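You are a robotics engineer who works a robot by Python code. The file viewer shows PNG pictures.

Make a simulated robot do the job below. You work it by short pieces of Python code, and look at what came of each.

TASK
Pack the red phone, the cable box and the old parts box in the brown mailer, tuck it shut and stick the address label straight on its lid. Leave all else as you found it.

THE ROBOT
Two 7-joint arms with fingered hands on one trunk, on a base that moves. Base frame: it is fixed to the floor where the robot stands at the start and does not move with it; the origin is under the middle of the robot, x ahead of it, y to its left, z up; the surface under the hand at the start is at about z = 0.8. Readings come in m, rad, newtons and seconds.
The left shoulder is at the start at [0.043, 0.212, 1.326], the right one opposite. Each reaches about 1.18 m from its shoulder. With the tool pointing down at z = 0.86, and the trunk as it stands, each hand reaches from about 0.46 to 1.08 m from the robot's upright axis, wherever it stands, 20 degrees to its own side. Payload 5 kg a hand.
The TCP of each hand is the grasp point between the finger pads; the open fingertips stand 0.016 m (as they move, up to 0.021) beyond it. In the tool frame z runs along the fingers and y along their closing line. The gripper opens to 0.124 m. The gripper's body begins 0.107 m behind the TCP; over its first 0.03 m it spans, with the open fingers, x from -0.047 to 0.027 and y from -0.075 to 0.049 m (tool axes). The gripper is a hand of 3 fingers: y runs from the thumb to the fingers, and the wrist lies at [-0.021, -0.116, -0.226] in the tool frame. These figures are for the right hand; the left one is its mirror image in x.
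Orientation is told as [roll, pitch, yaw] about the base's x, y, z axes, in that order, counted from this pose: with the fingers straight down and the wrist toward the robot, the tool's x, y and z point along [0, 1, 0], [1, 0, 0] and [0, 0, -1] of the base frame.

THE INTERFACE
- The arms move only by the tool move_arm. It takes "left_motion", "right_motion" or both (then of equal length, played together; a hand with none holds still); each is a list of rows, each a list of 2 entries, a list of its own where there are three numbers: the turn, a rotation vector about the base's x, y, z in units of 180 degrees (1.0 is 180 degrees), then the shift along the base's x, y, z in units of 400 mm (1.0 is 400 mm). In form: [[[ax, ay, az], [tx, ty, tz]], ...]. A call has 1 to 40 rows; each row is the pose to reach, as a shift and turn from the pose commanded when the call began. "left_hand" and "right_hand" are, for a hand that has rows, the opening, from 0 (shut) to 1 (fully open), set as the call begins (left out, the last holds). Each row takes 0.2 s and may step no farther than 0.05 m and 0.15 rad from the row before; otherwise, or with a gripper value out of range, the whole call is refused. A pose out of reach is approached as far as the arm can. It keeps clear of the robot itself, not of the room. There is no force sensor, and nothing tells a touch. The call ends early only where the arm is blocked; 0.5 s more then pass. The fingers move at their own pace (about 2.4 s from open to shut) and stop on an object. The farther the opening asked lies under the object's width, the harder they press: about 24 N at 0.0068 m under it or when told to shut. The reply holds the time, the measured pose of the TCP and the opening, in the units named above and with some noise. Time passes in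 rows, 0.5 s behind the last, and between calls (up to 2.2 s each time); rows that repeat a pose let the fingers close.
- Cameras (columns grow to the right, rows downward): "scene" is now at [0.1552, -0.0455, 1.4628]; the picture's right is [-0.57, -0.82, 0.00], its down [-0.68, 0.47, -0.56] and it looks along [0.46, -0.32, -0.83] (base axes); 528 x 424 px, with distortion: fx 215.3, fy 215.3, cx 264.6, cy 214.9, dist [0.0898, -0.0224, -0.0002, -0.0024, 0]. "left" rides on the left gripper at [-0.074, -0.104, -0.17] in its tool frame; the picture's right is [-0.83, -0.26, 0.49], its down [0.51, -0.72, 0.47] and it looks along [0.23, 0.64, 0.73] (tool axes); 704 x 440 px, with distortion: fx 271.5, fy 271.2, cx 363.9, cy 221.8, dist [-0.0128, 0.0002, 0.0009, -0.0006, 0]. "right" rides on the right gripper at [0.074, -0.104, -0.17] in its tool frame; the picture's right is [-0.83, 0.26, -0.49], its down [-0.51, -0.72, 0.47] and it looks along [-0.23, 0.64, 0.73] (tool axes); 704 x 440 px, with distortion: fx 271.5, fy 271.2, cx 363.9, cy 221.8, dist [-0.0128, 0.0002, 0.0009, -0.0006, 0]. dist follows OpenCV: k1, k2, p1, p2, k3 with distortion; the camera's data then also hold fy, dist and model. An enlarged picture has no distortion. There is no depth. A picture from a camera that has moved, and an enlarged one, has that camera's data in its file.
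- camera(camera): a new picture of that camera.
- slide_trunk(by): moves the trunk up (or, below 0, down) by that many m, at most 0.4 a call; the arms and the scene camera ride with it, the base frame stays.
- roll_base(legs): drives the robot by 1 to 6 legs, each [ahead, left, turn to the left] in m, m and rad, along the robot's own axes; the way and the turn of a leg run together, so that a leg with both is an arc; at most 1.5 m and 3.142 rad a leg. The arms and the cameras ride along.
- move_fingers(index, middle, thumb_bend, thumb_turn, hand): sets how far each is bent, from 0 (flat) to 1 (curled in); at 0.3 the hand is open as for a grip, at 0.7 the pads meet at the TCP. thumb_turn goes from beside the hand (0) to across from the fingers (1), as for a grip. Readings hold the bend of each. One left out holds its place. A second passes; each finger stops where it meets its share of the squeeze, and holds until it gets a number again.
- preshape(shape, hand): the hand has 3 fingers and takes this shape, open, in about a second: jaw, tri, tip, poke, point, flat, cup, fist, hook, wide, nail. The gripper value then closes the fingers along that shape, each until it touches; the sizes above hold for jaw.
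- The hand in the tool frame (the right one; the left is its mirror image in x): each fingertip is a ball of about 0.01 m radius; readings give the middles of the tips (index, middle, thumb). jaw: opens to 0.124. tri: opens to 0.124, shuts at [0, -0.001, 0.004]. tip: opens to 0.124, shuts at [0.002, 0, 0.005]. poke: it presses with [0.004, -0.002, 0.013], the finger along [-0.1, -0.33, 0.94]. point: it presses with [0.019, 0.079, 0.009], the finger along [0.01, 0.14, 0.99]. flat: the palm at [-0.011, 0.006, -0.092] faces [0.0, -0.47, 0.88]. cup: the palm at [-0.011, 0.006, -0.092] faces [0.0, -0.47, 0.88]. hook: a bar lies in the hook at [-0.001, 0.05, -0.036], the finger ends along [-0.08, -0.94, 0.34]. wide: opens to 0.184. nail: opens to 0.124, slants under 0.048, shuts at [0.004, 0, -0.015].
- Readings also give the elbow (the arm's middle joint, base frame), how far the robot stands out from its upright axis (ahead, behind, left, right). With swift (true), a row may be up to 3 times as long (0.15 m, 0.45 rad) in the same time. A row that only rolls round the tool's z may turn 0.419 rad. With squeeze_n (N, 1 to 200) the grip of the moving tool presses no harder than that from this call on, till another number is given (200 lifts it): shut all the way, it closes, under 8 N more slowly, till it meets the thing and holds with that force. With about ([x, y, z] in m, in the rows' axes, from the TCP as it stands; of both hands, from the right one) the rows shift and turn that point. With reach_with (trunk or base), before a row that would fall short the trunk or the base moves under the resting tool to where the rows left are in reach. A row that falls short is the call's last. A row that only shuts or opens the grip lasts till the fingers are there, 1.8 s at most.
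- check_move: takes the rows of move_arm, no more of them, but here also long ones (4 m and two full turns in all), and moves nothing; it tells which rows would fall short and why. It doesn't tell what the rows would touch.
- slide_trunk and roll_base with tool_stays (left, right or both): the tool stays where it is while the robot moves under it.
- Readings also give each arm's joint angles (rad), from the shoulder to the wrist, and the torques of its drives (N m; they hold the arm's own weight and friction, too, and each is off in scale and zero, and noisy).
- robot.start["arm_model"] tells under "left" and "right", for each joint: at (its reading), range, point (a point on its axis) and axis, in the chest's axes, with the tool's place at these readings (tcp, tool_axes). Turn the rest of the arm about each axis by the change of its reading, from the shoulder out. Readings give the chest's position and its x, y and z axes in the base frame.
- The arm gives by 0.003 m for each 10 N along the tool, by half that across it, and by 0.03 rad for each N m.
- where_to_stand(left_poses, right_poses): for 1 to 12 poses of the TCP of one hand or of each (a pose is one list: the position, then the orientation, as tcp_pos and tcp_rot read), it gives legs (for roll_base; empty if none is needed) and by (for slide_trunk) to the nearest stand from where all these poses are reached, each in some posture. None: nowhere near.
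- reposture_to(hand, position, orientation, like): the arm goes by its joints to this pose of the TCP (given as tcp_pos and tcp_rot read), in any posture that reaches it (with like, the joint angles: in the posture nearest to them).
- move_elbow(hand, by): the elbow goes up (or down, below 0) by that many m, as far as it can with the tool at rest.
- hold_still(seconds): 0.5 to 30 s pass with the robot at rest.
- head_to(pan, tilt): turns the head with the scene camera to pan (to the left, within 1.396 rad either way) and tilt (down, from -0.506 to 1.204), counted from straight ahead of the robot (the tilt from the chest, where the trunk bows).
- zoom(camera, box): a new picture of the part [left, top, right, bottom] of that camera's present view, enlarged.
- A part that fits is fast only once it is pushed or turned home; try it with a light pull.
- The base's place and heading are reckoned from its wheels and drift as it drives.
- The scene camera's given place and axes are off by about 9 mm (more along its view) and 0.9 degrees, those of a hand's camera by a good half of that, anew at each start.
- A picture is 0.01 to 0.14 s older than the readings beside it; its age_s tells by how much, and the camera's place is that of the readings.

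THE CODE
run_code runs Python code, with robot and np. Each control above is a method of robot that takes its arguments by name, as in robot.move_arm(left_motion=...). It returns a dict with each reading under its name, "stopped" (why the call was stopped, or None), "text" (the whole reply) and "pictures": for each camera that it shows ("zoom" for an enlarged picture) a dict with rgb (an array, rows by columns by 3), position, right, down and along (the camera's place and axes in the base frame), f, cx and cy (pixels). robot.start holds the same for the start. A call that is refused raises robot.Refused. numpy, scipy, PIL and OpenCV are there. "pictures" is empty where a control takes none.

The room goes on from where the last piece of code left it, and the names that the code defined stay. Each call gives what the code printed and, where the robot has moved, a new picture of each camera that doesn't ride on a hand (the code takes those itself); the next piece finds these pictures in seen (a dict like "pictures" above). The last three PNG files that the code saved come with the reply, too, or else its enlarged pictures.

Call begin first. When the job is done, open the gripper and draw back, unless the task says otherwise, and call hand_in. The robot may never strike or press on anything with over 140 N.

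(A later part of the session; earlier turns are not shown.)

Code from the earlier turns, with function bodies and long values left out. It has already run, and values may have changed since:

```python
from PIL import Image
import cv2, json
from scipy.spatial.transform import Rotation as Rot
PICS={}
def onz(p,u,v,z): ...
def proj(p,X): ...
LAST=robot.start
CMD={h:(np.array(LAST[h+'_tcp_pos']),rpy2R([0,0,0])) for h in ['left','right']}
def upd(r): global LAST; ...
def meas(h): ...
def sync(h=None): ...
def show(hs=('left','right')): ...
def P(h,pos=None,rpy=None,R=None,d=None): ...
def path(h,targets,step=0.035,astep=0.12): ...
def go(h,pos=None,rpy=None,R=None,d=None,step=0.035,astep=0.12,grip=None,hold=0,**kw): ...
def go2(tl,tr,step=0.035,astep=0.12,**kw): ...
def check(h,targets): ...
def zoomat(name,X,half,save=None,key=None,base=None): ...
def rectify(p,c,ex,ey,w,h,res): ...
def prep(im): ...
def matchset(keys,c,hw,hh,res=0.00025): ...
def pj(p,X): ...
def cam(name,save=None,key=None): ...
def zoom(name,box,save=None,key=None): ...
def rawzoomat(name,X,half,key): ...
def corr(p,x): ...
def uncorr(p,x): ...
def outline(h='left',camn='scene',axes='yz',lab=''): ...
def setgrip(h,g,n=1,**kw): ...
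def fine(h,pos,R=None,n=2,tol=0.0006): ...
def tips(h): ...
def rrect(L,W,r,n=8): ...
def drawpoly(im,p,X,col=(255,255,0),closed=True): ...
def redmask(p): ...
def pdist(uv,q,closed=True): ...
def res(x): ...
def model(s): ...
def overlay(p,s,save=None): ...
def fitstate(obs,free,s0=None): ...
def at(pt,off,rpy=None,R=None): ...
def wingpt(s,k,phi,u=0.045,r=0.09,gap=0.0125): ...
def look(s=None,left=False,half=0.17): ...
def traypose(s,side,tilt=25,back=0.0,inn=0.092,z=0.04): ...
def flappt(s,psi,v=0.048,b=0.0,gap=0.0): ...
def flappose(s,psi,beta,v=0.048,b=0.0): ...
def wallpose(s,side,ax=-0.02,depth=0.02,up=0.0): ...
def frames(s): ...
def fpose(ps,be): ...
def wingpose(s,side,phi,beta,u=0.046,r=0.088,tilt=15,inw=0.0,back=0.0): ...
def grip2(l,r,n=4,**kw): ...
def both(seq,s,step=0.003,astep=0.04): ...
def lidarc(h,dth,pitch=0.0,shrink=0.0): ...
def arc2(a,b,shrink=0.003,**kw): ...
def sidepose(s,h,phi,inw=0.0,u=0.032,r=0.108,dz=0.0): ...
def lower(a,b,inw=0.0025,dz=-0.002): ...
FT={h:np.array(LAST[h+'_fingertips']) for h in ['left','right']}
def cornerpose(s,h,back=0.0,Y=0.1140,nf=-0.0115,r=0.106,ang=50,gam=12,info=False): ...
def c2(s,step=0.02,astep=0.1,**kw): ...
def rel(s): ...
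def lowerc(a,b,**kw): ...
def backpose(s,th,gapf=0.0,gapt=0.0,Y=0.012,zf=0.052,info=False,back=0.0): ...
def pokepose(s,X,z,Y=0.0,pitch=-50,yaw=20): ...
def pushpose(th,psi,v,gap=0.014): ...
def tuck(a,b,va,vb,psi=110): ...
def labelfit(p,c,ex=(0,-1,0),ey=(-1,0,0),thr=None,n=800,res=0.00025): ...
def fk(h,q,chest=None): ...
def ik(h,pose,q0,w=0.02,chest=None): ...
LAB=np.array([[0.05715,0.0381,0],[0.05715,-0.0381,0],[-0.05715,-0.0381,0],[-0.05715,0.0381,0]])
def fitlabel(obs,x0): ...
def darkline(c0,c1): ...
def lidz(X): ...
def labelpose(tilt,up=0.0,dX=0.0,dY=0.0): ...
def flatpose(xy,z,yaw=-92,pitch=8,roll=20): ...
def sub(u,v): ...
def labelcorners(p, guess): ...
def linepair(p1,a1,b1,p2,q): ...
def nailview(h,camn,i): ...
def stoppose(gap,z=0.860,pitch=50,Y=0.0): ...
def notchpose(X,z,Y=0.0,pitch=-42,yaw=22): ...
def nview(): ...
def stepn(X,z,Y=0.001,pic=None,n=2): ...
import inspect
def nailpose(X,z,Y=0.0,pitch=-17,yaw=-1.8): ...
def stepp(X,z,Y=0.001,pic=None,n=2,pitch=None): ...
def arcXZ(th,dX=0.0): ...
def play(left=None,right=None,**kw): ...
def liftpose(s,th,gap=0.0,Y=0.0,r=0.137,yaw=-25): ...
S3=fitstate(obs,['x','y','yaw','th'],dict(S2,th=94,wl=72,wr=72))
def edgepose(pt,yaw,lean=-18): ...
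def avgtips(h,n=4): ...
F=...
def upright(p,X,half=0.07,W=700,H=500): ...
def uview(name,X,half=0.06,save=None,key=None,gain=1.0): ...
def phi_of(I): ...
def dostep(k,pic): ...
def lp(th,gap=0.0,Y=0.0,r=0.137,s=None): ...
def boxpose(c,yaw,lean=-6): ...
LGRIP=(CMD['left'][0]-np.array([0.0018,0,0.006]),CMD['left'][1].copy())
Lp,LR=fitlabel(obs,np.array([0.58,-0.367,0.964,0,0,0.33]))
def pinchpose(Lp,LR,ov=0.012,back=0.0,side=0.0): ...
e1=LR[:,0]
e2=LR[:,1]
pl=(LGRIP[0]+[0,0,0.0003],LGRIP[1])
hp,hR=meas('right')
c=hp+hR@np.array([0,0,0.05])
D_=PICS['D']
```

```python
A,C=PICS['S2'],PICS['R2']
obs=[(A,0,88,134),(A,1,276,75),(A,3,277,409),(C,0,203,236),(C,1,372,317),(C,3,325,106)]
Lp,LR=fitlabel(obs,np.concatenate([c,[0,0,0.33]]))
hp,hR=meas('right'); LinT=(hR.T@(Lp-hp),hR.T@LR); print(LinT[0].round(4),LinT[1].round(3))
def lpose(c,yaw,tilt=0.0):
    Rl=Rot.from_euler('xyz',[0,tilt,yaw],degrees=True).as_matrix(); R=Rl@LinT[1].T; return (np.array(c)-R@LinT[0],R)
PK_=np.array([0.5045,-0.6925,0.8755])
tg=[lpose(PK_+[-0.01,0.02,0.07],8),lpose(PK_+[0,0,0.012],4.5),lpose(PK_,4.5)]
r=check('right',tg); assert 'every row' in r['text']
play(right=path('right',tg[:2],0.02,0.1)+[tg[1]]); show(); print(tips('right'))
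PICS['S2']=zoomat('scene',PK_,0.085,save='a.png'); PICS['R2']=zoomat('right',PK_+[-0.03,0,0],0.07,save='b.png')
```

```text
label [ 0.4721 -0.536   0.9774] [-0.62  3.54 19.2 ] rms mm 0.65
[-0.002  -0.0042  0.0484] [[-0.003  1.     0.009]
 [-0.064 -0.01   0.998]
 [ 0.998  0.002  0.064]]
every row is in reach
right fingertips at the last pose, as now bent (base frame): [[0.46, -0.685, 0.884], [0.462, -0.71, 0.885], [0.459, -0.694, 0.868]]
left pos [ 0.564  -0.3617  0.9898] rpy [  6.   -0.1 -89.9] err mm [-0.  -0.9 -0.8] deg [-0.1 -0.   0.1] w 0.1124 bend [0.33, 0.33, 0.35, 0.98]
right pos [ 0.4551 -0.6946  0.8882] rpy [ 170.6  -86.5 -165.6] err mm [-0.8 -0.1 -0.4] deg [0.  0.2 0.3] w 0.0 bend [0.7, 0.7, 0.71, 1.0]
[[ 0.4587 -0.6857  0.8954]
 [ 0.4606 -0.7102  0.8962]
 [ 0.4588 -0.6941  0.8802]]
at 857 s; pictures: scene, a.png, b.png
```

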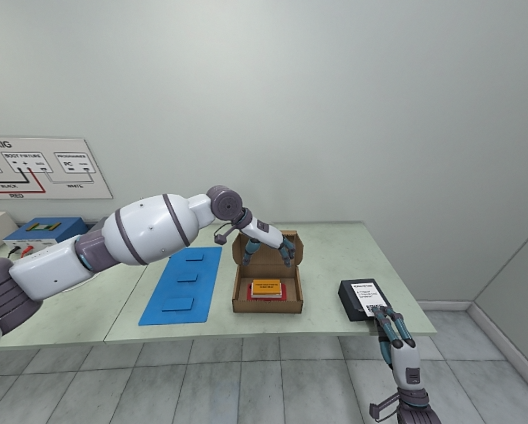

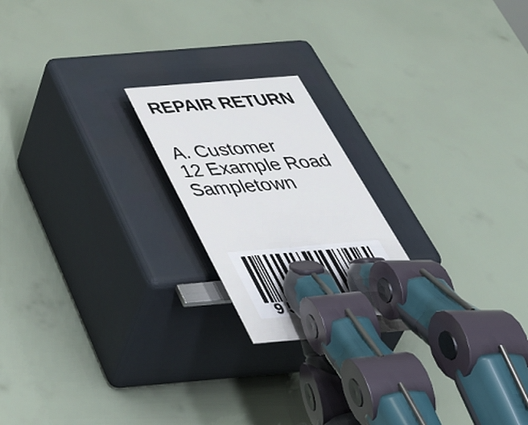

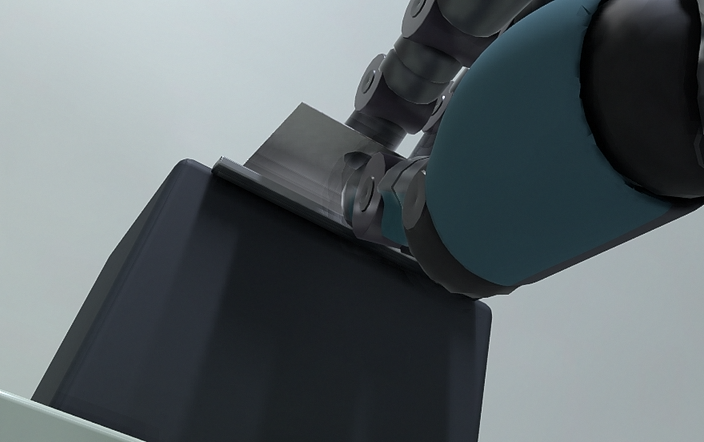

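```python
def fpose(far,yaw,tilt):
    Rl=Rot.from_euler('xyz',[0,tilt,yaw],degrees=True).as_matrix(); return lpose(np.array(far)-Rl[:,0]*0.05715,yaw,tilt)
FAR=PK_+np.array([np.cos(np.radians(4.5)),np.sin(np.radians(4.5)),0])*0.0585; FAR[2]=0.8765
play(right=path('right',[fpose(FAR+[0,0,0.004],4.5,10)],0.004,0.03)+[fpose(FAR,4.5,10)]*2)
def lab_scene(p,c,yaw,tilt):
    Rl=Rot.from_euler('xyz',[0,tilt,yaw],degrees=True).as_matrix(); return proj(p,LAB@Rl.T+c)
p1=zoomat('scene',PK_+[0.01,0,0],0.07)
upd(robot.move_fingers(index=0.6,middle=0.6,hand='right')); print(LAST['right_bend'],LAST['right_fingertips'])
p2=zoomat('scene',PK_+[0.01,0,0],0.07); r2=zoomat('right',PK_+[-0.035,0,0.01],0.05)
play(right=[P('right',d=[-d,0,0]) for d in (0.001,0.002,0.003,0.004,0.005,0.005)])
p3=zoomat('scene',PK_+[0.01,0,0],0.07); r3=zoomat('right',PK_+[-0.035,0,0.01],0.05)
Image.fromarray(np.hstack([p1['rgb'],p2['rgb'],p3['rgb']])).save('a.png'); Image.fromarray(np.hstack([r2['rgb'],r3['rgb']])).save('b.png')
PICS.update(t1=p1,t2=p2,t3=p3); print(tips('right'))
```

```text
[0.66, 0.65, 0.71, 1.0] [[0.0087, 0.0174, 0.0047], [-0.0145, 0.0172, 0.0047], [0.0001, -0.0082, 0.0032]]
[[ 0.4613 -0.6834  0.9204]
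 [ 0.4646 -0.7073  0.9195]
 [ 0.4566 -0.692   0.8872]]
at 862 s; pictures: scene, a.png, b.png
```

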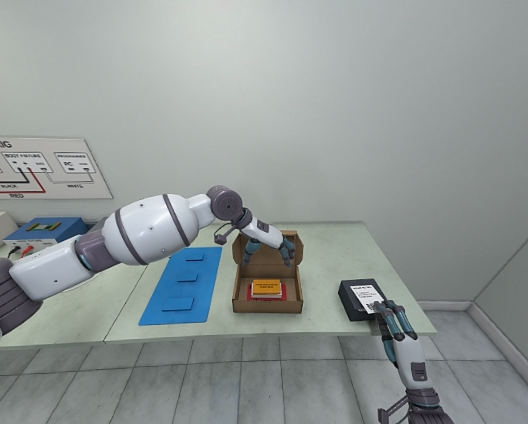

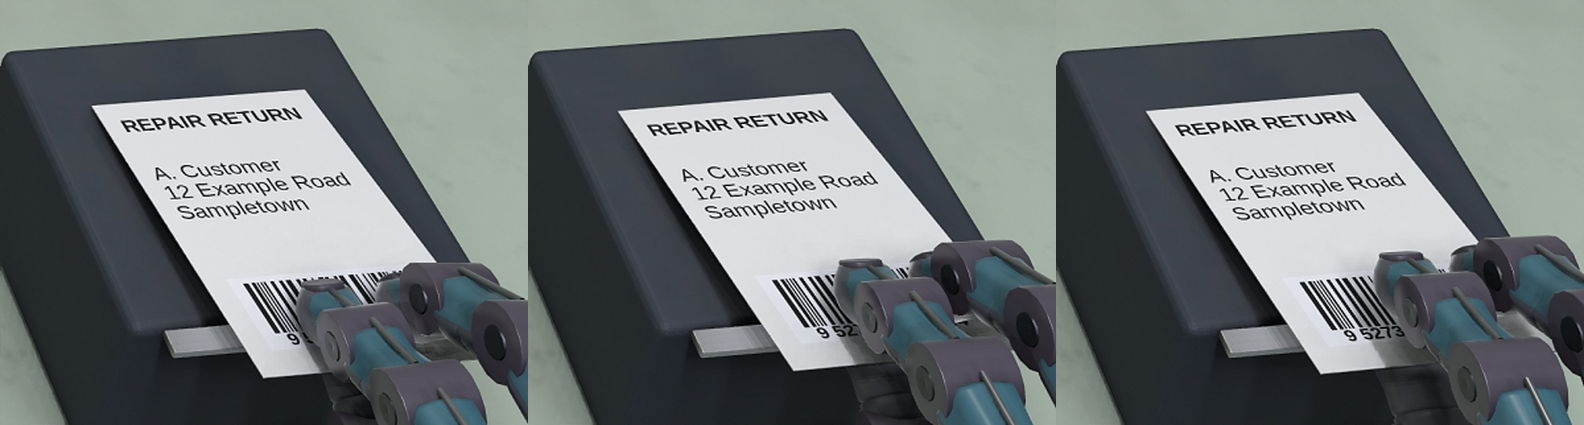

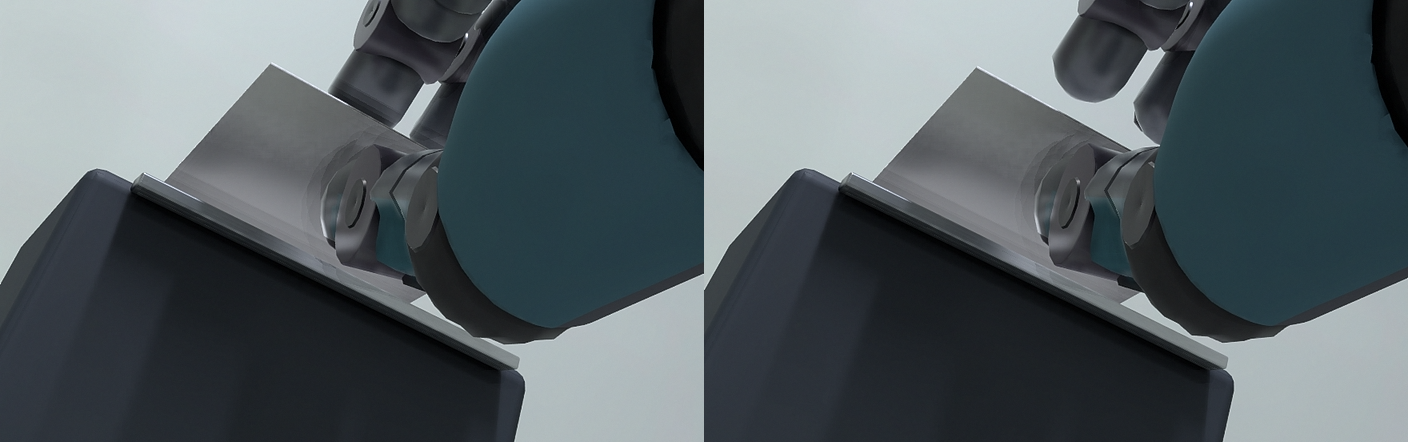

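```python
upd(robot.move_fingers(index=0.5,middle=0.5,hand='right')); upd(robot.hold_still(seconds=0.7)); print(tips('right').round(4))
play(right=[P('right',d=[0,0,-d]) for d in np.arange(0.002,0.0301,0.002)]); print(tips('right').round(4))
play(right=path('right',[P('right',d=[-0.06,0,0])],0.012,0.1)); show()
PICS['S2']=zoomat('scene',PK_,0.08,save='a.png'); PICS['R2']=zoomat('right',PK_+[-0.03,0,0],0.07,save='b.png')
```

```text
[[ 0.4629 -0.6837  0.9358]
 [ 0.4649 -0.7068  0.9356]
 [ 0.4567 -0.692   0.8873]]
[[ 0.4628 -0.6854  0.9068]
 [ 0.4647 -0.7086  0.9066]
 [ 0.4566 -0.6937  0.8583]]
left pos [ 0.5637 -0.3614  0.9899] rpy [  6.   -0.1 -89.9] err mm [-0.3 -0.6 -0.7] deg [-0.1 -0.   0.1] w 0.1124 bend [0.33, 0.33, 0.35, 0.98]
right pos [ 0.3947 -0.6953  0.8657] rpy [  4.7 -83.7   0.1] err mm [ 0.6 -1.1 -0.2] deg [-0.   0.   0.2] w 0.0354 bend [0.5, 0.5, 0.72, 1.0]
at 868 s; pictures: scene, a.png, b.png
```

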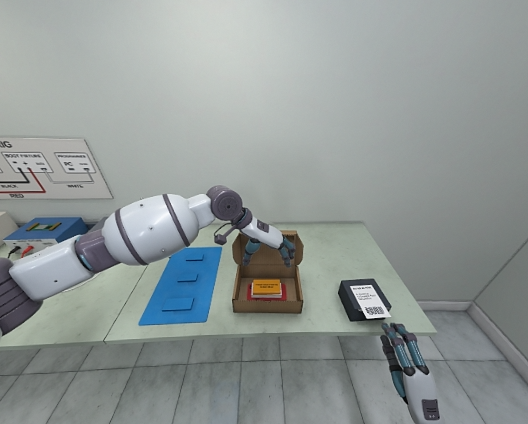

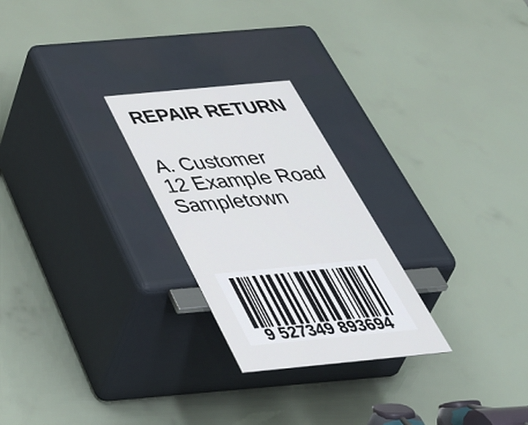

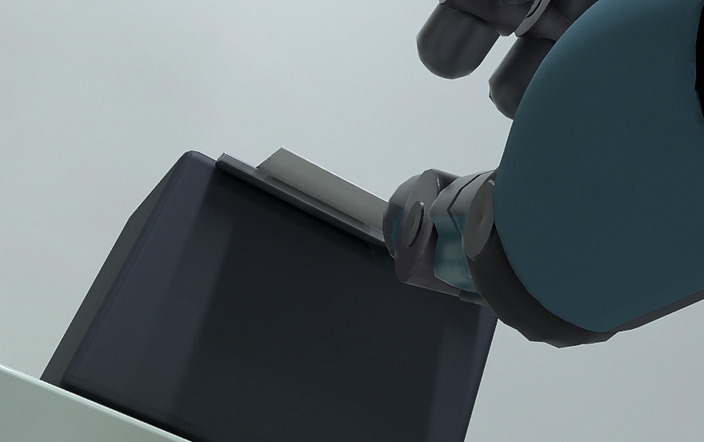

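```python
tg=[P('right',pos=[0.40,-0.66,0.97],rpy=[0,-84,10]),P('right',pos=[0.52,-0.66,1.04],rpy=[0,-60,25]),P('right',pos=[0.58,-0.68,1.10],rpy=[0,-20,50])]
r=check('right',tg); assert 'every row' in r['text']
play(right=path('right',tg,0.03,0.1)); upd(robot.preshape(shape='jaw',hand='right'))
go('left',pos=[0.55,-0.12,1.08],rpy=[0,-10,-55])
play(left=[CMD['left']]*6,right=[CMD['right']]*6,lh=0.36,rh=0.36,squeeze_n=30)
FT81=FT['left'].copy(); F={'left':[],'right':[]}
for i in range(3):
    upd(robot.hold_still(seconds=0.5))
    for h in F: F[h].append(LAST[h+'_fingertips'])
FT={h:np.mean(F[h],0) for h in F}; print(FT); show(); print(LAST['right_joint angles'],LAST['left_joint angles'])
PICS['S']=zoomat('scene',[0.62,-0.363,0.91],0.16,save='a.png'); PICS['L']=zoomat('left',[0.63,-0.363,0.91],0.16,save='b.png'); PICS['R']=zoomat('right',[0.63,-0.363,0.91],0.16,save='c.png')
```

```text
right hand would fall short: row 3 (row 3: the arm can't take that pose from this posture; short by 0.047 m and 0.436 rad; another posture of the arm reaches the last pose; with reach_with the robot looks for a place from which the rows are in reach)
right fingertips at the last pose, as now bent (base frame): [[0.599, -0.643, 1.109], [0.617, -0.659, 1.109], [0.575, -0.686, 1.094]]
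Traceback (most recent call last):
  File "code195", line 2, in <module>
    r=check('right',tg); assert 'every row' in r['text']
                                ^^^^^^^^^^^^^^^^^^^^^^^^
AssertionError
at 868 s; pictures: scene
```

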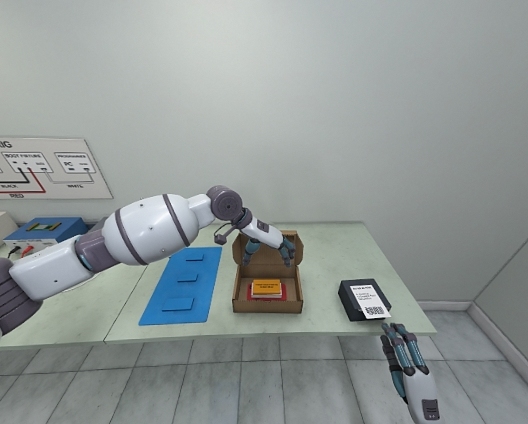

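```python
print(LAST['right_joint angles'])
tg=[P('right',pos=[0.40,-0.68,0.97],rpy=[0,-84,10]),P('right',pos=[0.55,-0.70,1.08],rpy=[0,-75,20]),P('right',pos=[0.64,-0.74,1.18],rpy=[0,-65,20])]
r=check('right',tg); assert 'every row' in r['text']
play(right=path('right',tg,0.03,0.1)); print(LAST['right_joint angles'])
tp=P('right',pos=[0.62,-0.70,1.15],rpy=[0,-20,45])
q,e,m=ik('right',tp,np.array([1.4,1.1,-1.1,1.9,1.2,-0.9,0.5])); print(np.round(q,2),e,m)
upd(robot.reposture_to(hand='right',position=tp[0].tolist(),orientation=np.radians([0,-20,45]).tolist(),like=q.tolist())); CMD['right']=tp
upd(robot.preshape(shape='jaw',hand='right'))
go('left',pos=[0.55,-0.12,1.08],rpy=[0,-10,-55])
play(left=[CMD['left']]*6,right=[CMD['right']]*6,lh=0.36,rh=0.36,squeeze_n=30)
FT81=FT['left'].copy(); F={'left':[],'right':[]}
for i in range(3):
    upd(robot.hold_still(seconds=0.5))
    for h in F: F[h].append(LAST[h+'_fingertips'])
FT={h:np.mean(F[h],0) for h in F}; print(FT); show(); print(LAST['right_joint angles'],LAST['left_joint angles'])
PICS['S']=zoomat('scene',[0.62,-0.363,0.91],0.16,save='a.png'); PICS['L']=zoomat('left',[0.63,-0.363,0.91],0.16,save='b.png'); PICS['R']=zoomat('right',[0.63,-0.363,0.91],0.16,save='c.png')
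```

```text
[-0.209, 0.227, 0.188, 1.84, 0.051, 0.777, 0.291]
every row is in reach
right fingertips at the last pose, as now bent (base frame): [[0.657, -0.724, 1.215], [0.666, -0.747, 1.215], [0.639, -0.74, 1.171]]
[0.377, 1.051, -0.031, 1.972, 0.339, -0.03, 0.754]
[ 0.99  1.11 -0.41  1.8   1.64 -1.02 -0.41] 1.9185516682562485e-05 0.7167373593978725
{'left': array([[-0.0083,  0.032 ,  0.005 ],
       [ 0.0153,  0.0322,  0.0051],
       [-0.0002, -0.0332,  0.0038]]), 'right': array([[ 0.0081,  0.0317,  0.0048],
       [-0.0162,  0.0315,  0.0058],
       [ 0.0001, -0.0328,  0.004 ]])}
left pos [ 0.5511 -0.121   1.0803] rpy [ -0.2 -10.1 -55.2] err mm [ 1.1 -1.   0.3] deg [-0.2  0.1 -0.2] w 0.0442 bend [0.56, 0.56, 0.56, 1.0]
right pos [ 0.6197 -0.7008  1.1497] rpy [ -0.1 -20.3  44.8] err mm [-0.3 -0.8 -0.3] deg [ 0.2 -0.2 -0.2] w 0.0443 bend [0.56, 0.56, 0.56, 1.0]
[1.058, 1.168, -0.525, 1.799, 1.696, -0.944, -0.417] [1.375, 1.182, -1.052, 2.0, 1.607, -0.881, -0.255]
at 883 s; pictures: scene, a.png, b.png, c.png
```

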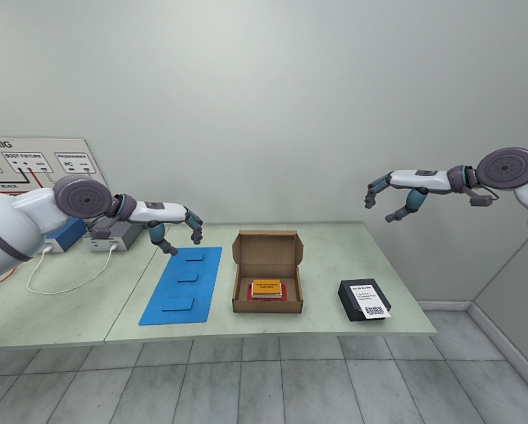

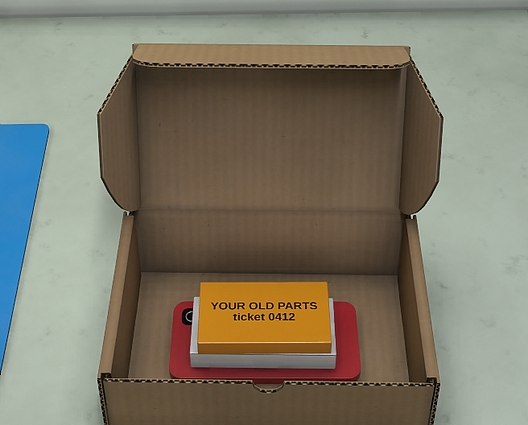

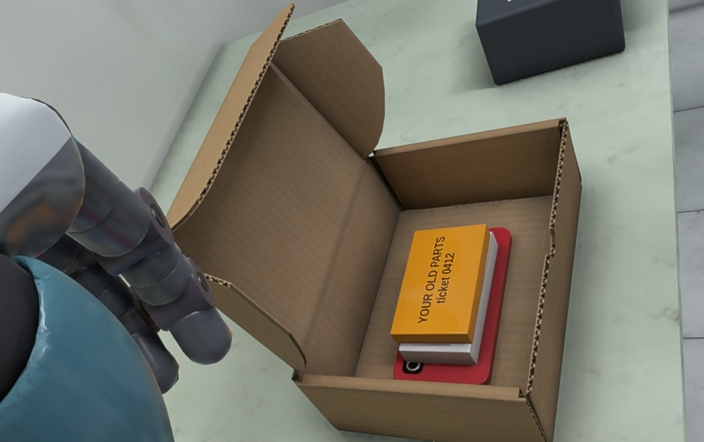

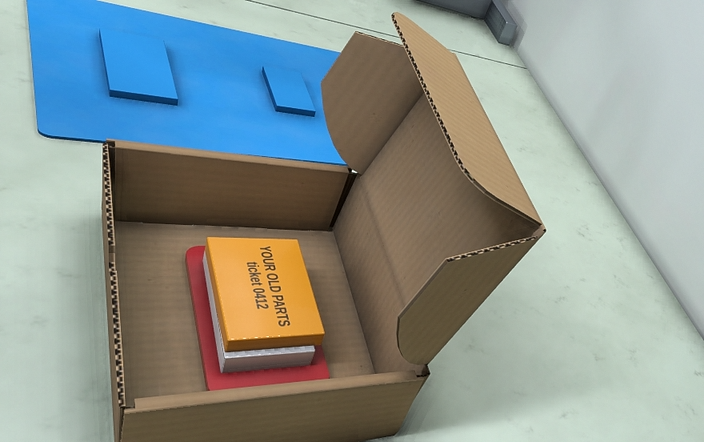

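```python
S_,L_,R_=PICS['S'],PICS['L'],PICS['R']
obs=[(S_,'top',0,98,376),(S_,'top',1,440,380),(S_,'top',3,123,212),(S_,'top',2,416,215),(S_,'lid',1,133,44),(S_,'lid',2,410,46),(S_,'wl',1,98,112),(S_,'wr',1,442,116),
 (L_,'top',1,567,119),(L_,'bot',1,581,182),(L_,'top',3,293,378),(L_,'wr',1,341,19),(L_,'wr',2,382,67),(L_,'top',0,529,396),
 (R_,'top',0,103,140),(R_,'top',2,430,374),(R_,'lid',2,545,228),(R_,'wl',1,357,32),(R_,'wr',1,446,259),(R_,'wl',2,322,82)]
ST=fitstate(obs,['x','y','yaw','th','wl','wr'],dict(S3,th=122))
overlay(R_,ST,'a.png')
for h in ('left','right'):
    tg=[cornerpose(ST,h,back=0.07,Y=0.113,r=0.104)]+[cornerpose(dict(ST,th=t),h,Y=0.113,r=0.104) for t in (ST['th'],105,90,74,55,40,30)]
    check(h,tg)
    for p,R in tg: print(h,p.round(3),'wrist',(p+R@[0.021 if h=='left' else -0.021,-0.116,-0.226]).round(3),'cam',(p+R@[-0.074 if h=='left' else 0.074,-0.104,-0.17]).round(3))
```

```text
{'x': 0.5817, 'y': -0.3643, 'yaw': -1.0755, 'th': 107.8229, 'wl': 71.1797, 'wr': 74.3814, 'fl': 77.1583, 'z': 0.0, 'ry': 0.0} rms 2.97
left hand would fall short: row 1, 2 (row 1: the arm is stretched; short by 0.042 m and 0.279 rad; another posture of the arm reaches the last pose; with reach_with the robot looks for a place from which the rows are in reach)
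left fingertips at the last pose, as now bent (base frame): [[0.566, -0.302, 0.937], [0.588, -0.299, 0.929], [0.554, -0.25, 0.899]]
left [ 0.741 -0.233  0.969] wrist [ 0.846 -0.001  0.964] cam [ 0.823 -0.058  1.056]
left [ 0.685 -0.276  0.971] wrist [ 0.791 -0.044  0.966] cam [ 0.768 -0.101  1.058]
left [ 0.68  -0.276  0.972] wrist [ 0.786 -0.044  0.972] cam [ 0.759 -0.101  1.064]
left [ 0.653 -0.276  0.975] wrist [ 0.756 -0.044  1.001] cam [ 0.705 -0.1    1.082]
left [ 0.624 -0.275  0.969] wrist [ 0.716 -0.043  1.022] cam [ 0.645 -0.099  1.086]
left [ 0.594 -0.275  0.953] wrist [ 0.663 -0.042  1.031] cam [ 0.575 -0.098  1.07 ]
left [ 0.574 -0.274  0.934] wrist [ 0.622 -0.041  1.026] cam [ 0.527 -0.097  1.041]
left [ 0.565 -0.274  0.919] wrist [ 0.595 -0.041  1.017] cam [ 0.499 -0.096  1.015]
right hand would fall short: row 1, 2 (row 1: the arm is stretched; short by 0.05 m and 0.279 rad; another posture of the arm reaches the last pose; with reach_with the robot looks for a place from which the rows are in reach)
right fingertips at the last pose, as now bent (base frame): [[0.564, -0.426, 0.936], [0.586, -0.429, 0.927], [0.549, -0.477, 0.898]]
right [ 0.736 -0.502  0.969] wrist [ 0.833 -0.737  0.964] cam [ 0.812 -0.68   1.056]
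right [ 0.682 -0.457  0.971] wrist [ 0.779 -0.692  0.966] cam [ 0.758 -0.635  1.059]
right [ 0.677 -0.457  0.972] wrist [ 0.774 -0.692  0.972] cam [ 0.749 -0.635  1.064]
right [ 0.65  -0.456  0.975] wrist [ 0.743 -0.692  1.001] cam [ 0.695 -0.634  1.082]
right [ 0.621 -0.456  0.97 ] wrist [ 0.704 -0.691  1.022] cam [ 0.635 -0.632  1.087]
right [ 0.59  -0.455  0.954] wrist [ 0.651 -0.69   1.031] cam [ 0.565 -0.631  1.07 ]
right [ 0.571 -0.455  0.934] wrist [ 0.609 -0.689  1.026] cam [ 0.516 -0.63   1.041]
right [ 0.561 -0.454  0.919] wrist [ 0.583 -0.689  1.017] cam [ 0.489 -0.63   1.015]
at 883 s; pictures: scene, a.png
```

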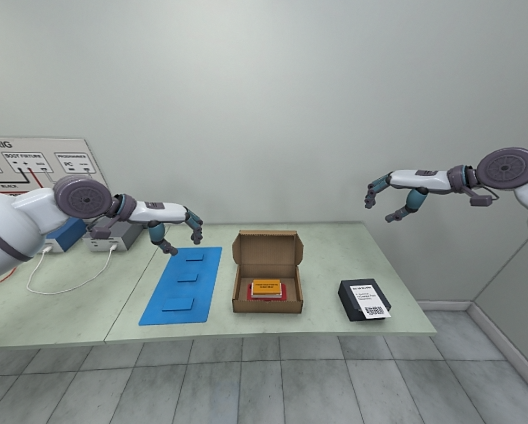

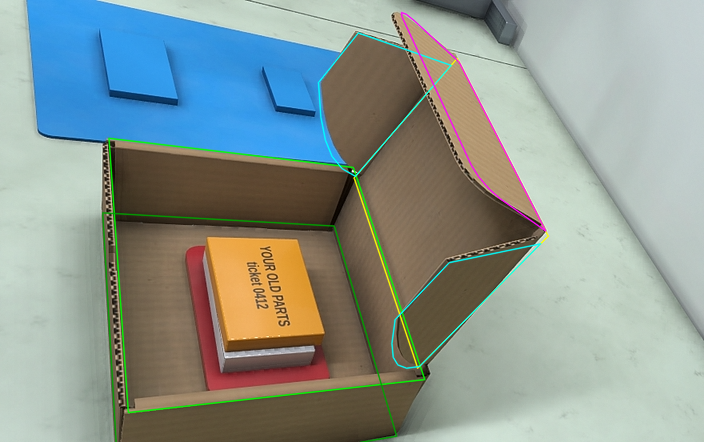

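```python
def cp(h,t,Y=0.113,nf=-0.0115,back=0.0,s=None,**kw):
    return cornerpose(dict(s or ST,th=t),h,Y=Y,nf=nf,r=0.104,back=back,ang=np.interp(t,[78,108],[50,44]),gam=np.interp(t,[78,108],[12,32]),**kw)
th0=ST['th']
for h in ('left','right'):
    tg=[cp(h,th0,Y=0.16,nf=-0.03),cp(h,th0,Y=0.135,nf=-0.02)]+[cp(h,t,info=(h=='left')) for t in (th0,100,90,80,74,55,30)]
    check(h,tg)
    for p,R in tg[:4]: print(h,p.round(3),'wrist',(p+R@[0.021 if h=='left' else -0.021,-0.116,-0.226]).round(3),'cam',(p+R@[-0.074 if h=='left' else 0.074,-0.104,-0.17]).round(3))
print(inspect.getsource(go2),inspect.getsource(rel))
```

```text
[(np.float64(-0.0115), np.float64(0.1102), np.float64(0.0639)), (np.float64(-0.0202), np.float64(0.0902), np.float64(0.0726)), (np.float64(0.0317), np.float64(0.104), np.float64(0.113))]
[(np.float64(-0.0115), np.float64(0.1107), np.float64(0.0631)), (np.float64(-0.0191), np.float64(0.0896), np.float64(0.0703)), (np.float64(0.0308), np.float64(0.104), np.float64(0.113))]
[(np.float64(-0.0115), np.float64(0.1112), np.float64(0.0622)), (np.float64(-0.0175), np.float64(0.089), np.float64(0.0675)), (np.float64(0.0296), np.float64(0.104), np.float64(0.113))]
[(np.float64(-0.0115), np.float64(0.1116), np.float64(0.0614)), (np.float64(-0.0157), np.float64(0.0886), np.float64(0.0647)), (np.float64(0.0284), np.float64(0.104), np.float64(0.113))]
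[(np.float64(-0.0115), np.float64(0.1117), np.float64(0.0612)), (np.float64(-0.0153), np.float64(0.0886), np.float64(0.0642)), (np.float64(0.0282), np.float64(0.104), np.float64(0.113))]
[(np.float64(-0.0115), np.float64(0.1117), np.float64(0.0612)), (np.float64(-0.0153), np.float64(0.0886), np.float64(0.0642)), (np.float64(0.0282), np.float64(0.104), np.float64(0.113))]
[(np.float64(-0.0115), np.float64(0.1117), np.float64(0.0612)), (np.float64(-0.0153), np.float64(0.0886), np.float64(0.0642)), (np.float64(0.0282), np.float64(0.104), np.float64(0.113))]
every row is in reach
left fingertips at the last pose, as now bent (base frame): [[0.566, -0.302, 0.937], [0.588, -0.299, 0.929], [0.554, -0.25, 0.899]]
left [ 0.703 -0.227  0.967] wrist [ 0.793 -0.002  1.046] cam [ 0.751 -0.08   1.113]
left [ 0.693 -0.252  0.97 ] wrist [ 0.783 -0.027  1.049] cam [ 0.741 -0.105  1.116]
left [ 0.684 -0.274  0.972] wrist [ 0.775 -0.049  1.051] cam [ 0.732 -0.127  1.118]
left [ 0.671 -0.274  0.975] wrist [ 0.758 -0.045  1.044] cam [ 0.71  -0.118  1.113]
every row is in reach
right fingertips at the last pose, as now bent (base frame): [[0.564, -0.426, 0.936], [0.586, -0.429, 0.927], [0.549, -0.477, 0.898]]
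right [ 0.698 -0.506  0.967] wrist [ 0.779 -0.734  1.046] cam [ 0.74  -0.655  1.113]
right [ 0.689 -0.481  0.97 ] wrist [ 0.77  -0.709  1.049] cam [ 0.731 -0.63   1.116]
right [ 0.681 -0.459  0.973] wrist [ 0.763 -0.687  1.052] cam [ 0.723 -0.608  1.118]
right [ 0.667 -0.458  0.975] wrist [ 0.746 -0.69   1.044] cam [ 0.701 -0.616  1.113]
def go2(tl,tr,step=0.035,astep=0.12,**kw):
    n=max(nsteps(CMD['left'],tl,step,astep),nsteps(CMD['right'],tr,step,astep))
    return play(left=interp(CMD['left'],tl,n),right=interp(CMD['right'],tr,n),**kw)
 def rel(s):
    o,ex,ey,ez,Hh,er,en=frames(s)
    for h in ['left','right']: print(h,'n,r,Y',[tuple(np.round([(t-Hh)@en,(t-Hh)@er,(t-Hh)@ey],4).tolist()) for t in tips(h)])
at 883 s; pictures: scene
```

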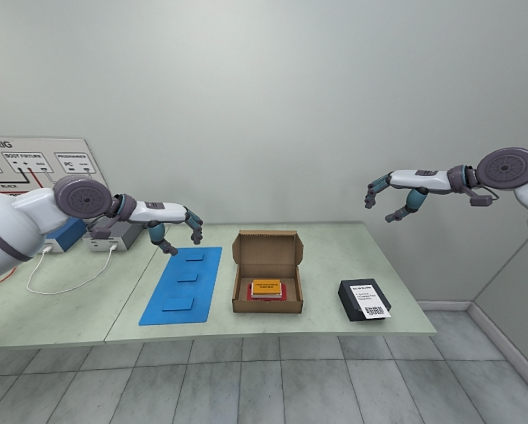

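```python
ST=dict(ST,x=0.5808,yaw=-1.3)
go2(cp('left',th0,Y=0.21,nf=-0.025),cp('right',th0,Y=0.21,nf=-0.025),step=0.03,astep=0.1)
go2(cp('left',th0,Y=0.16,nf=-0.025),cp('right',th0,Y=0.16,nf=-0.025),step=0.02)
go2(cp('left',th0,Y=0.132,nf=-0.018),cp('right',th0,Y=0.132,nf=-0.018),step=0.01); upd(robot.hold_still(seconds=0.5)); show(); rel(ST)
V=look(ST,left=True,half=0.16)
```

```text
left pos [ 0.6903 -0.255   0.972 ] rpy [-70.6  12.8 -46.6] err mm [-0.1  0.5  1.5] deg [ 0.1 -0.   0.1] w 0.0442 bend [0.56, 0.56, 0.56, 1.0]
right pos [ 0.6849 -0.4795  0.9713] rpy [70.9 12.6 44.2] err mm [-0.6 -1.1  0.7] deg [ 0.2  0.1 -0. ] w 0.0445 bend [0.56, 0.56, 0.56, 1.0]
left n,r,Y [(-0.0174, 0.1116, 0.0834), (-0.0262, 0.0916, 0.0922), (0.0258, 0.1054, 0.1324)]
right n,r,Y [(-0.0173, 0.1109, -0.0847), (-0.0254, 0.0897, -0.0934), (0.0257, 0.1044, -0.1331)]
at 891 s; pictures: scene, a.png, b.png, c.png
```

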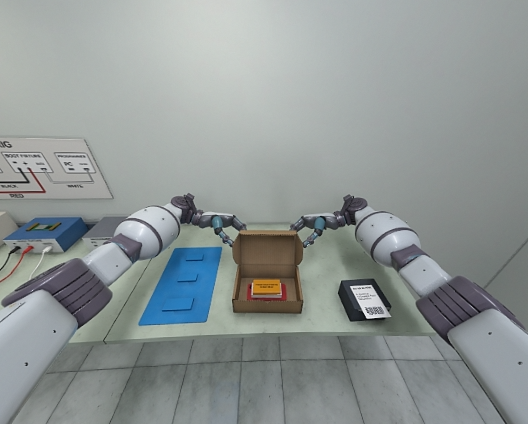

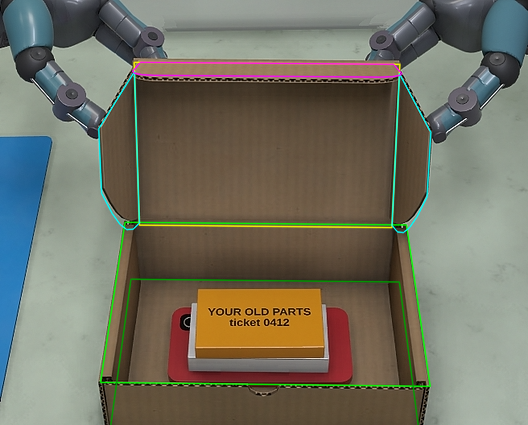

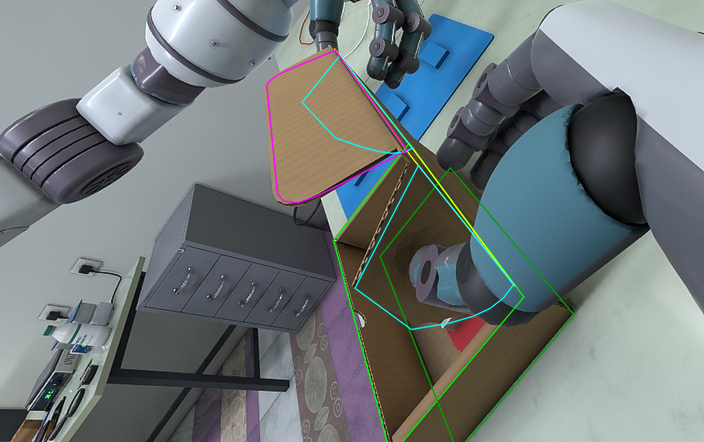

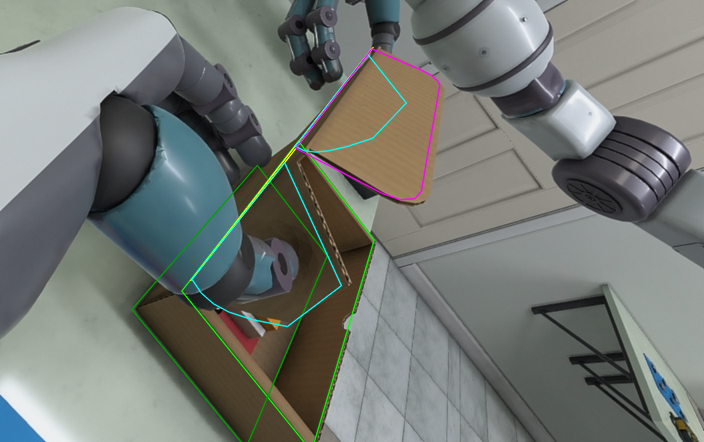

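```python
go2(cp('left',th0),cp('right',th0),step=0.003)
ths=np.arange(th0-2,77,-2.0)
play(left=[cp('left',t) for t in ths],right=[cp('right',t) for t in ths]); upd(robot.hold_still(seconds=0.5)); show(); tn=ths[-1]; rel(dict(ST,th=tn))
V=look(dict(ST,th=tn,wl=93,wr=93),left=True,half=0.15)
```

```text
left pos [ 0.632  -0.2753  0.9739] rpy [-68.5  -7.6 -52. ] err mm [1.3 0.2 2.5] deg [ 0.2  0.1 -0. ] w 0.0445 bend [0.55, 0.56, 0.56, 1.0]
right pos [ 0.6268 -0.4568  0.9707] rpy [68.7 -7.4 49.3] err mm [ 0.3 -1.  -0.8] deg [-0.2  0.3 -0.1] w 0.0443 bend [0.55, 0.56, 0.56, 1.0]
left n,r,Y [(-0.0133, 0.1137, 0.0614), (-0.0171, 0.0906, 0.0644), (0.0272, 0.1052, 0.1137)]
right n,r,Y [(-0.0116, 0.1106, -0.063), (-0.0145, 0.0866, -0.0658), (0.0279, 0.1026, -0.1142)]
at 897 s; pictures: scene, a.png, b.png, c.png
```

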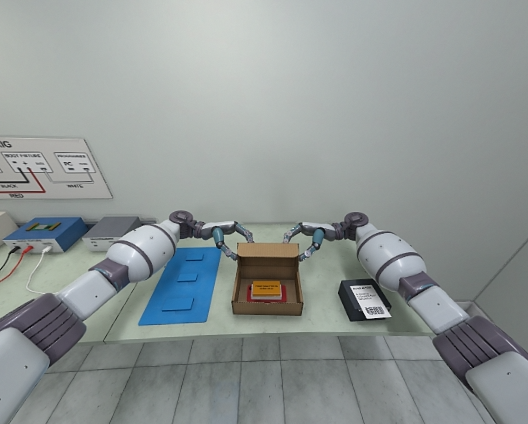

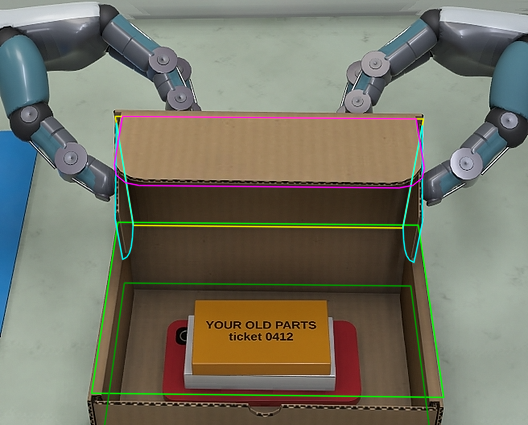

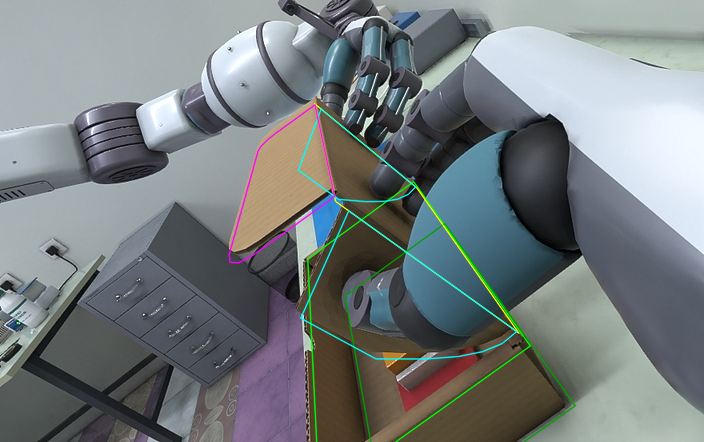

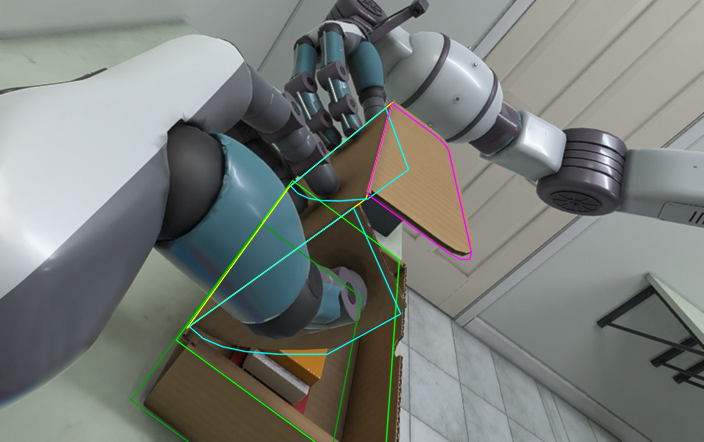

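```python
ST=dict(ST,x=0.576)
go2(cp('left',tn+1),cp('right',tn+1),step=0.002)
ths=np.arange(tn-1,57,-2.0)
play(left=[cp('left',t) for t in ths],right=[cp('right',t) for t in ths]); upd(robot.hold_still(seconds=0.5)); show(); tn=ths[-1]; rel(dict(ST,th=tn))
s_=dict(ST,th=tn,wl=91,wr=91); o_,ex_,ey_,ez_,Hh_,er_,en_=frames(s_)
p=zoomat('scene',[0.59,-0.363,0.92],0.14); overlay(p,s_,'a.png')
ims=[zoomat('scene',o_+ex_*0.03+sg*ey_*0.107+ez_*0.08,0.04)['rgb'] for sg in (1,-1)]; Image.fromarray(np.clip(np.hstack(ims)*1.3,0,255).astype(np.uint8)).save('b.png')
ims=[cv2.resize(zoomat(h,o_+ex_*0.02+sg*ey_*0.107+ez_*0.07,0.06)['rgb'],(600,375)) for h,sg in (('left',1),('right',-1))]; Image.fromarray(np.clip(np.hstack(ims)*1.3,0,255).astype(np.uint8)).save('c.png')
```

```text
left pos [ 0.5957 -0.2729  0.9589] rpy [-53.4 -19.5 -55.7] err mm [1.4 1.9 1.5] deg [-0.2  0.2 -0.2] w 0.0431 bend [0.55, 0.56, 0.56, 1.0]
right pos [ 0.5899 -0.4553  0.9576] rpy [ 53.2 -19.3  53.2] err mm [-0.2 -0.2  0.1] deg [-0.1  0.1  0.2] w 0.0447 bend [0.56, 0.56, 0.56, 1.0]
left n,r,Y [(-0.0133, 0.1118, 0.0626), (-0.0172, 0.0892, 0.0659), (0.0262, 0.1042, 0.1151)]
right n,r,Y [(-0.0106, 0.1134, -0.0619), (-0.0142, 0.0878, -0.0649), (0.0284, 0.1045, -0.1139)]
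at 901 s; pictures: scene, a.png, b.png, c.png
```

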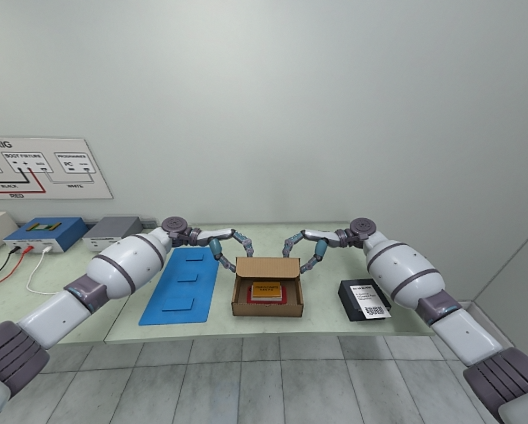

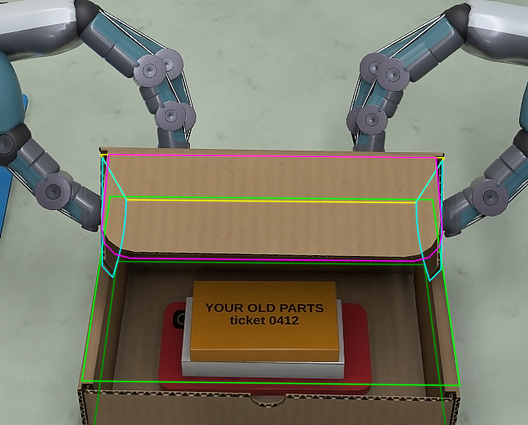

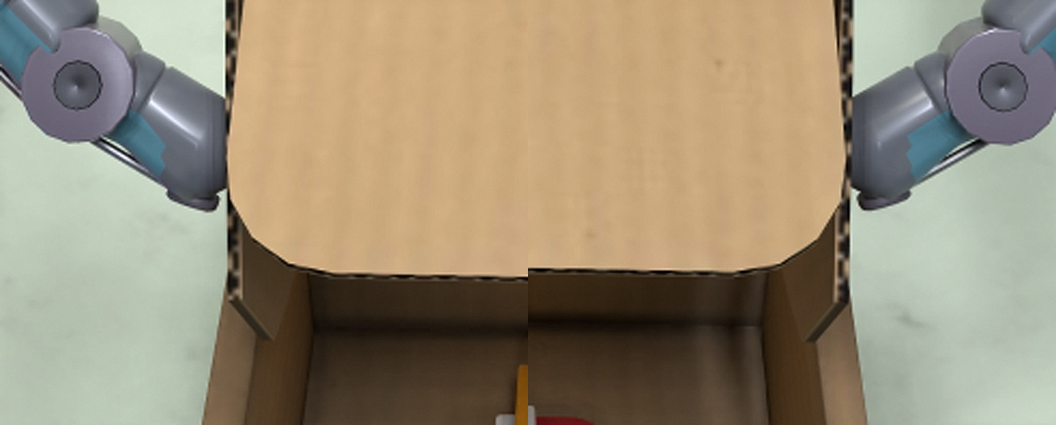

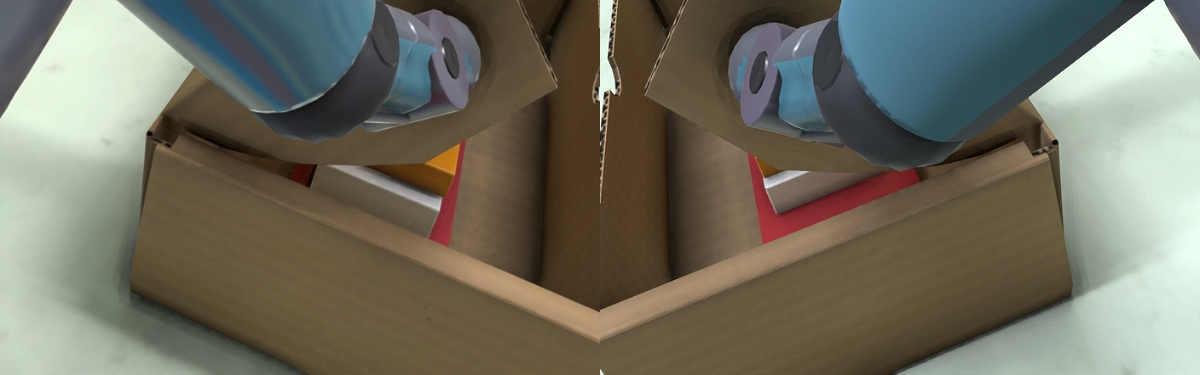

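```python
ST=dict(ST,x=0.571,y=-0.3638)
go2(cp('left',tn+2.5,Y=0.112),cp('right',tn+2.5,Y=0.112),step=0.002)
ths=np.arange(tn+0.5,45,-2.0)
play(left=[cp('left',t,Y=0.112) for t in ths],right=[cp('right',t,Y=0.112) for t in ths]); upd(robot.hold_still(seconds=0.5)); show(); tn=ths[-1]; rel(dict(ST,th=tn))
def wingview(tn):
    s_=dict(ST,th=tn,wl=91,wr=91); o_,ex_,ey_,ez_,Hh_,er_,en_=frames(s_)
    p=zoomat('scene',[0.58,-0.363,0.90],0.14); overlay(p,s_,'a.png'); PICS['S']=p
    ims=[cv2.resize(zoomat(h,o_+ex_*0.0+sg*ey_*0.107+ez_*0.07,0.07)['rgb'],(600,375)) for h,sg in (('left',1),('right',-1))]; Image.fromarray(np.clip(np.hstack(ims)*1.3,0,255).astype(np.uint8)).save('c.png')
wingview(tn)
```

```text
left pos [ 0.5717 -0.2738  0.9434] rpy [-41.  -26.6 -60.6] err mm [1.3 1.  1.8] deg [ 0.2  0.3 -0.2] w 0.0434 bend [0.56, 0.56, 0.55, 1.0]
right pos [ 0.5663 -0.4546  0.9415] rpy [ 40.9 -26.9  57.8] err mm [ 0.  -1.5 -0.2] deg [ 0.  -0.  -0.1] w 0.0451 bend [0.56, 0.56, 0.55, 1.0]
left n,r,Y [(-0.0125, 0.1119, 0.0618), (-0.0173, 0.0889, 0.0641), (0.0261, 0.1041, 0.1141)]
right n,r,Y [(-0.0114, 0.1121, -0.0618), (-0.0144, 0.0875, -0.0653), (0.0274, 0.1036, -0.1142)]
at 905 s; pictures: scene, a.png, c.png
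```

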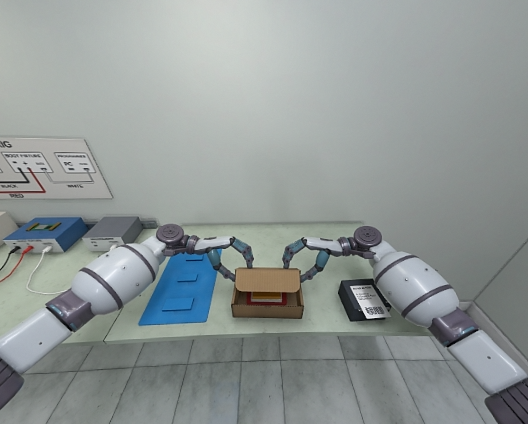

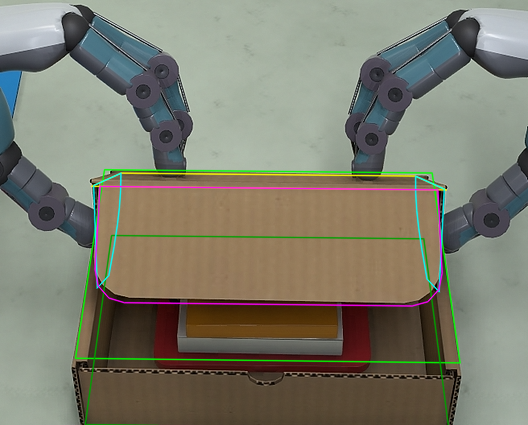

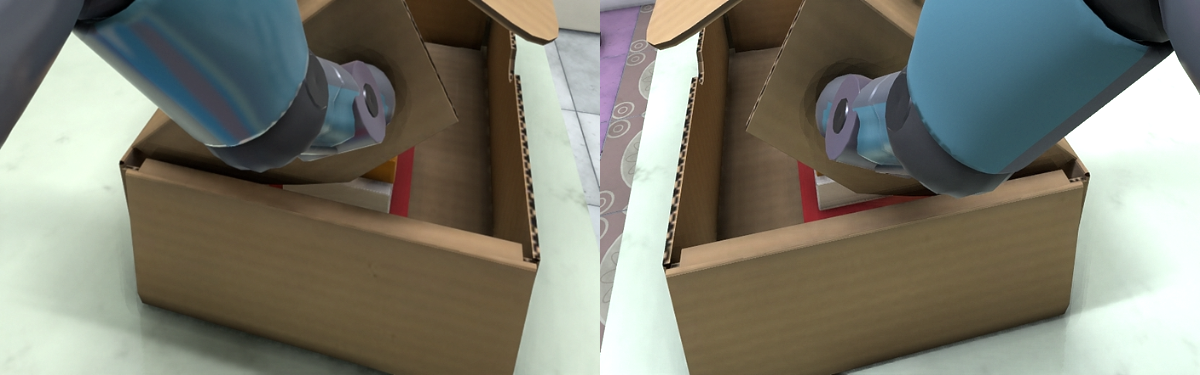

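```python
ST=dict(ST,x=0.566)
go2(cp('left',tn+2,Y=0.112),cp('right',tn+2,Y=0.112),step=0.002)
ths=np.arange(tn,29,-2.0)
play(left=[cp('left',t,Y=0.112) for t in ths],right=[cp('right',t,Y=0.112) for t in ths]); upd(robot.hold_still(seconds=0.5)); show(); tn=ths[-1]; rel(dict(ST,th=tn)); print(tn)
wingview(tn)
```

```text
left pos [ 0.5488 -0.2729  0.9205] rpy [-24.7 -33.9 -68.7] err mm [0.1 1.5 2.8] deg [0.1 0.4 0. ] w 0.0435 bend [0.55, 0.56, 0.56, 1.0]
right pos [ 0.5448 -0.4529  0.9186] rpy [ 24.6 -33.9  66.1] err mm [ 0.3 -0.2  0.8] deg [-0.   0.3 -0.1] w 0.0443 bend [0.55, 0.56, 0.56, 1.0]
left n,r,Y [(-0.0137, 0.1123, 0.062), (-0.0176, 0.0897, 0.0647), (0.0255, 0.1052, 0.1135)]
right n,r,Y [(-0.0125, 0.1115, -0.0607), (-0.0152, 0.0877, -0.064), (0.0275, 0.1043, -0.1115)]
29.322949737429937
at 909 s; pictures: scene, a.png, c.png
```

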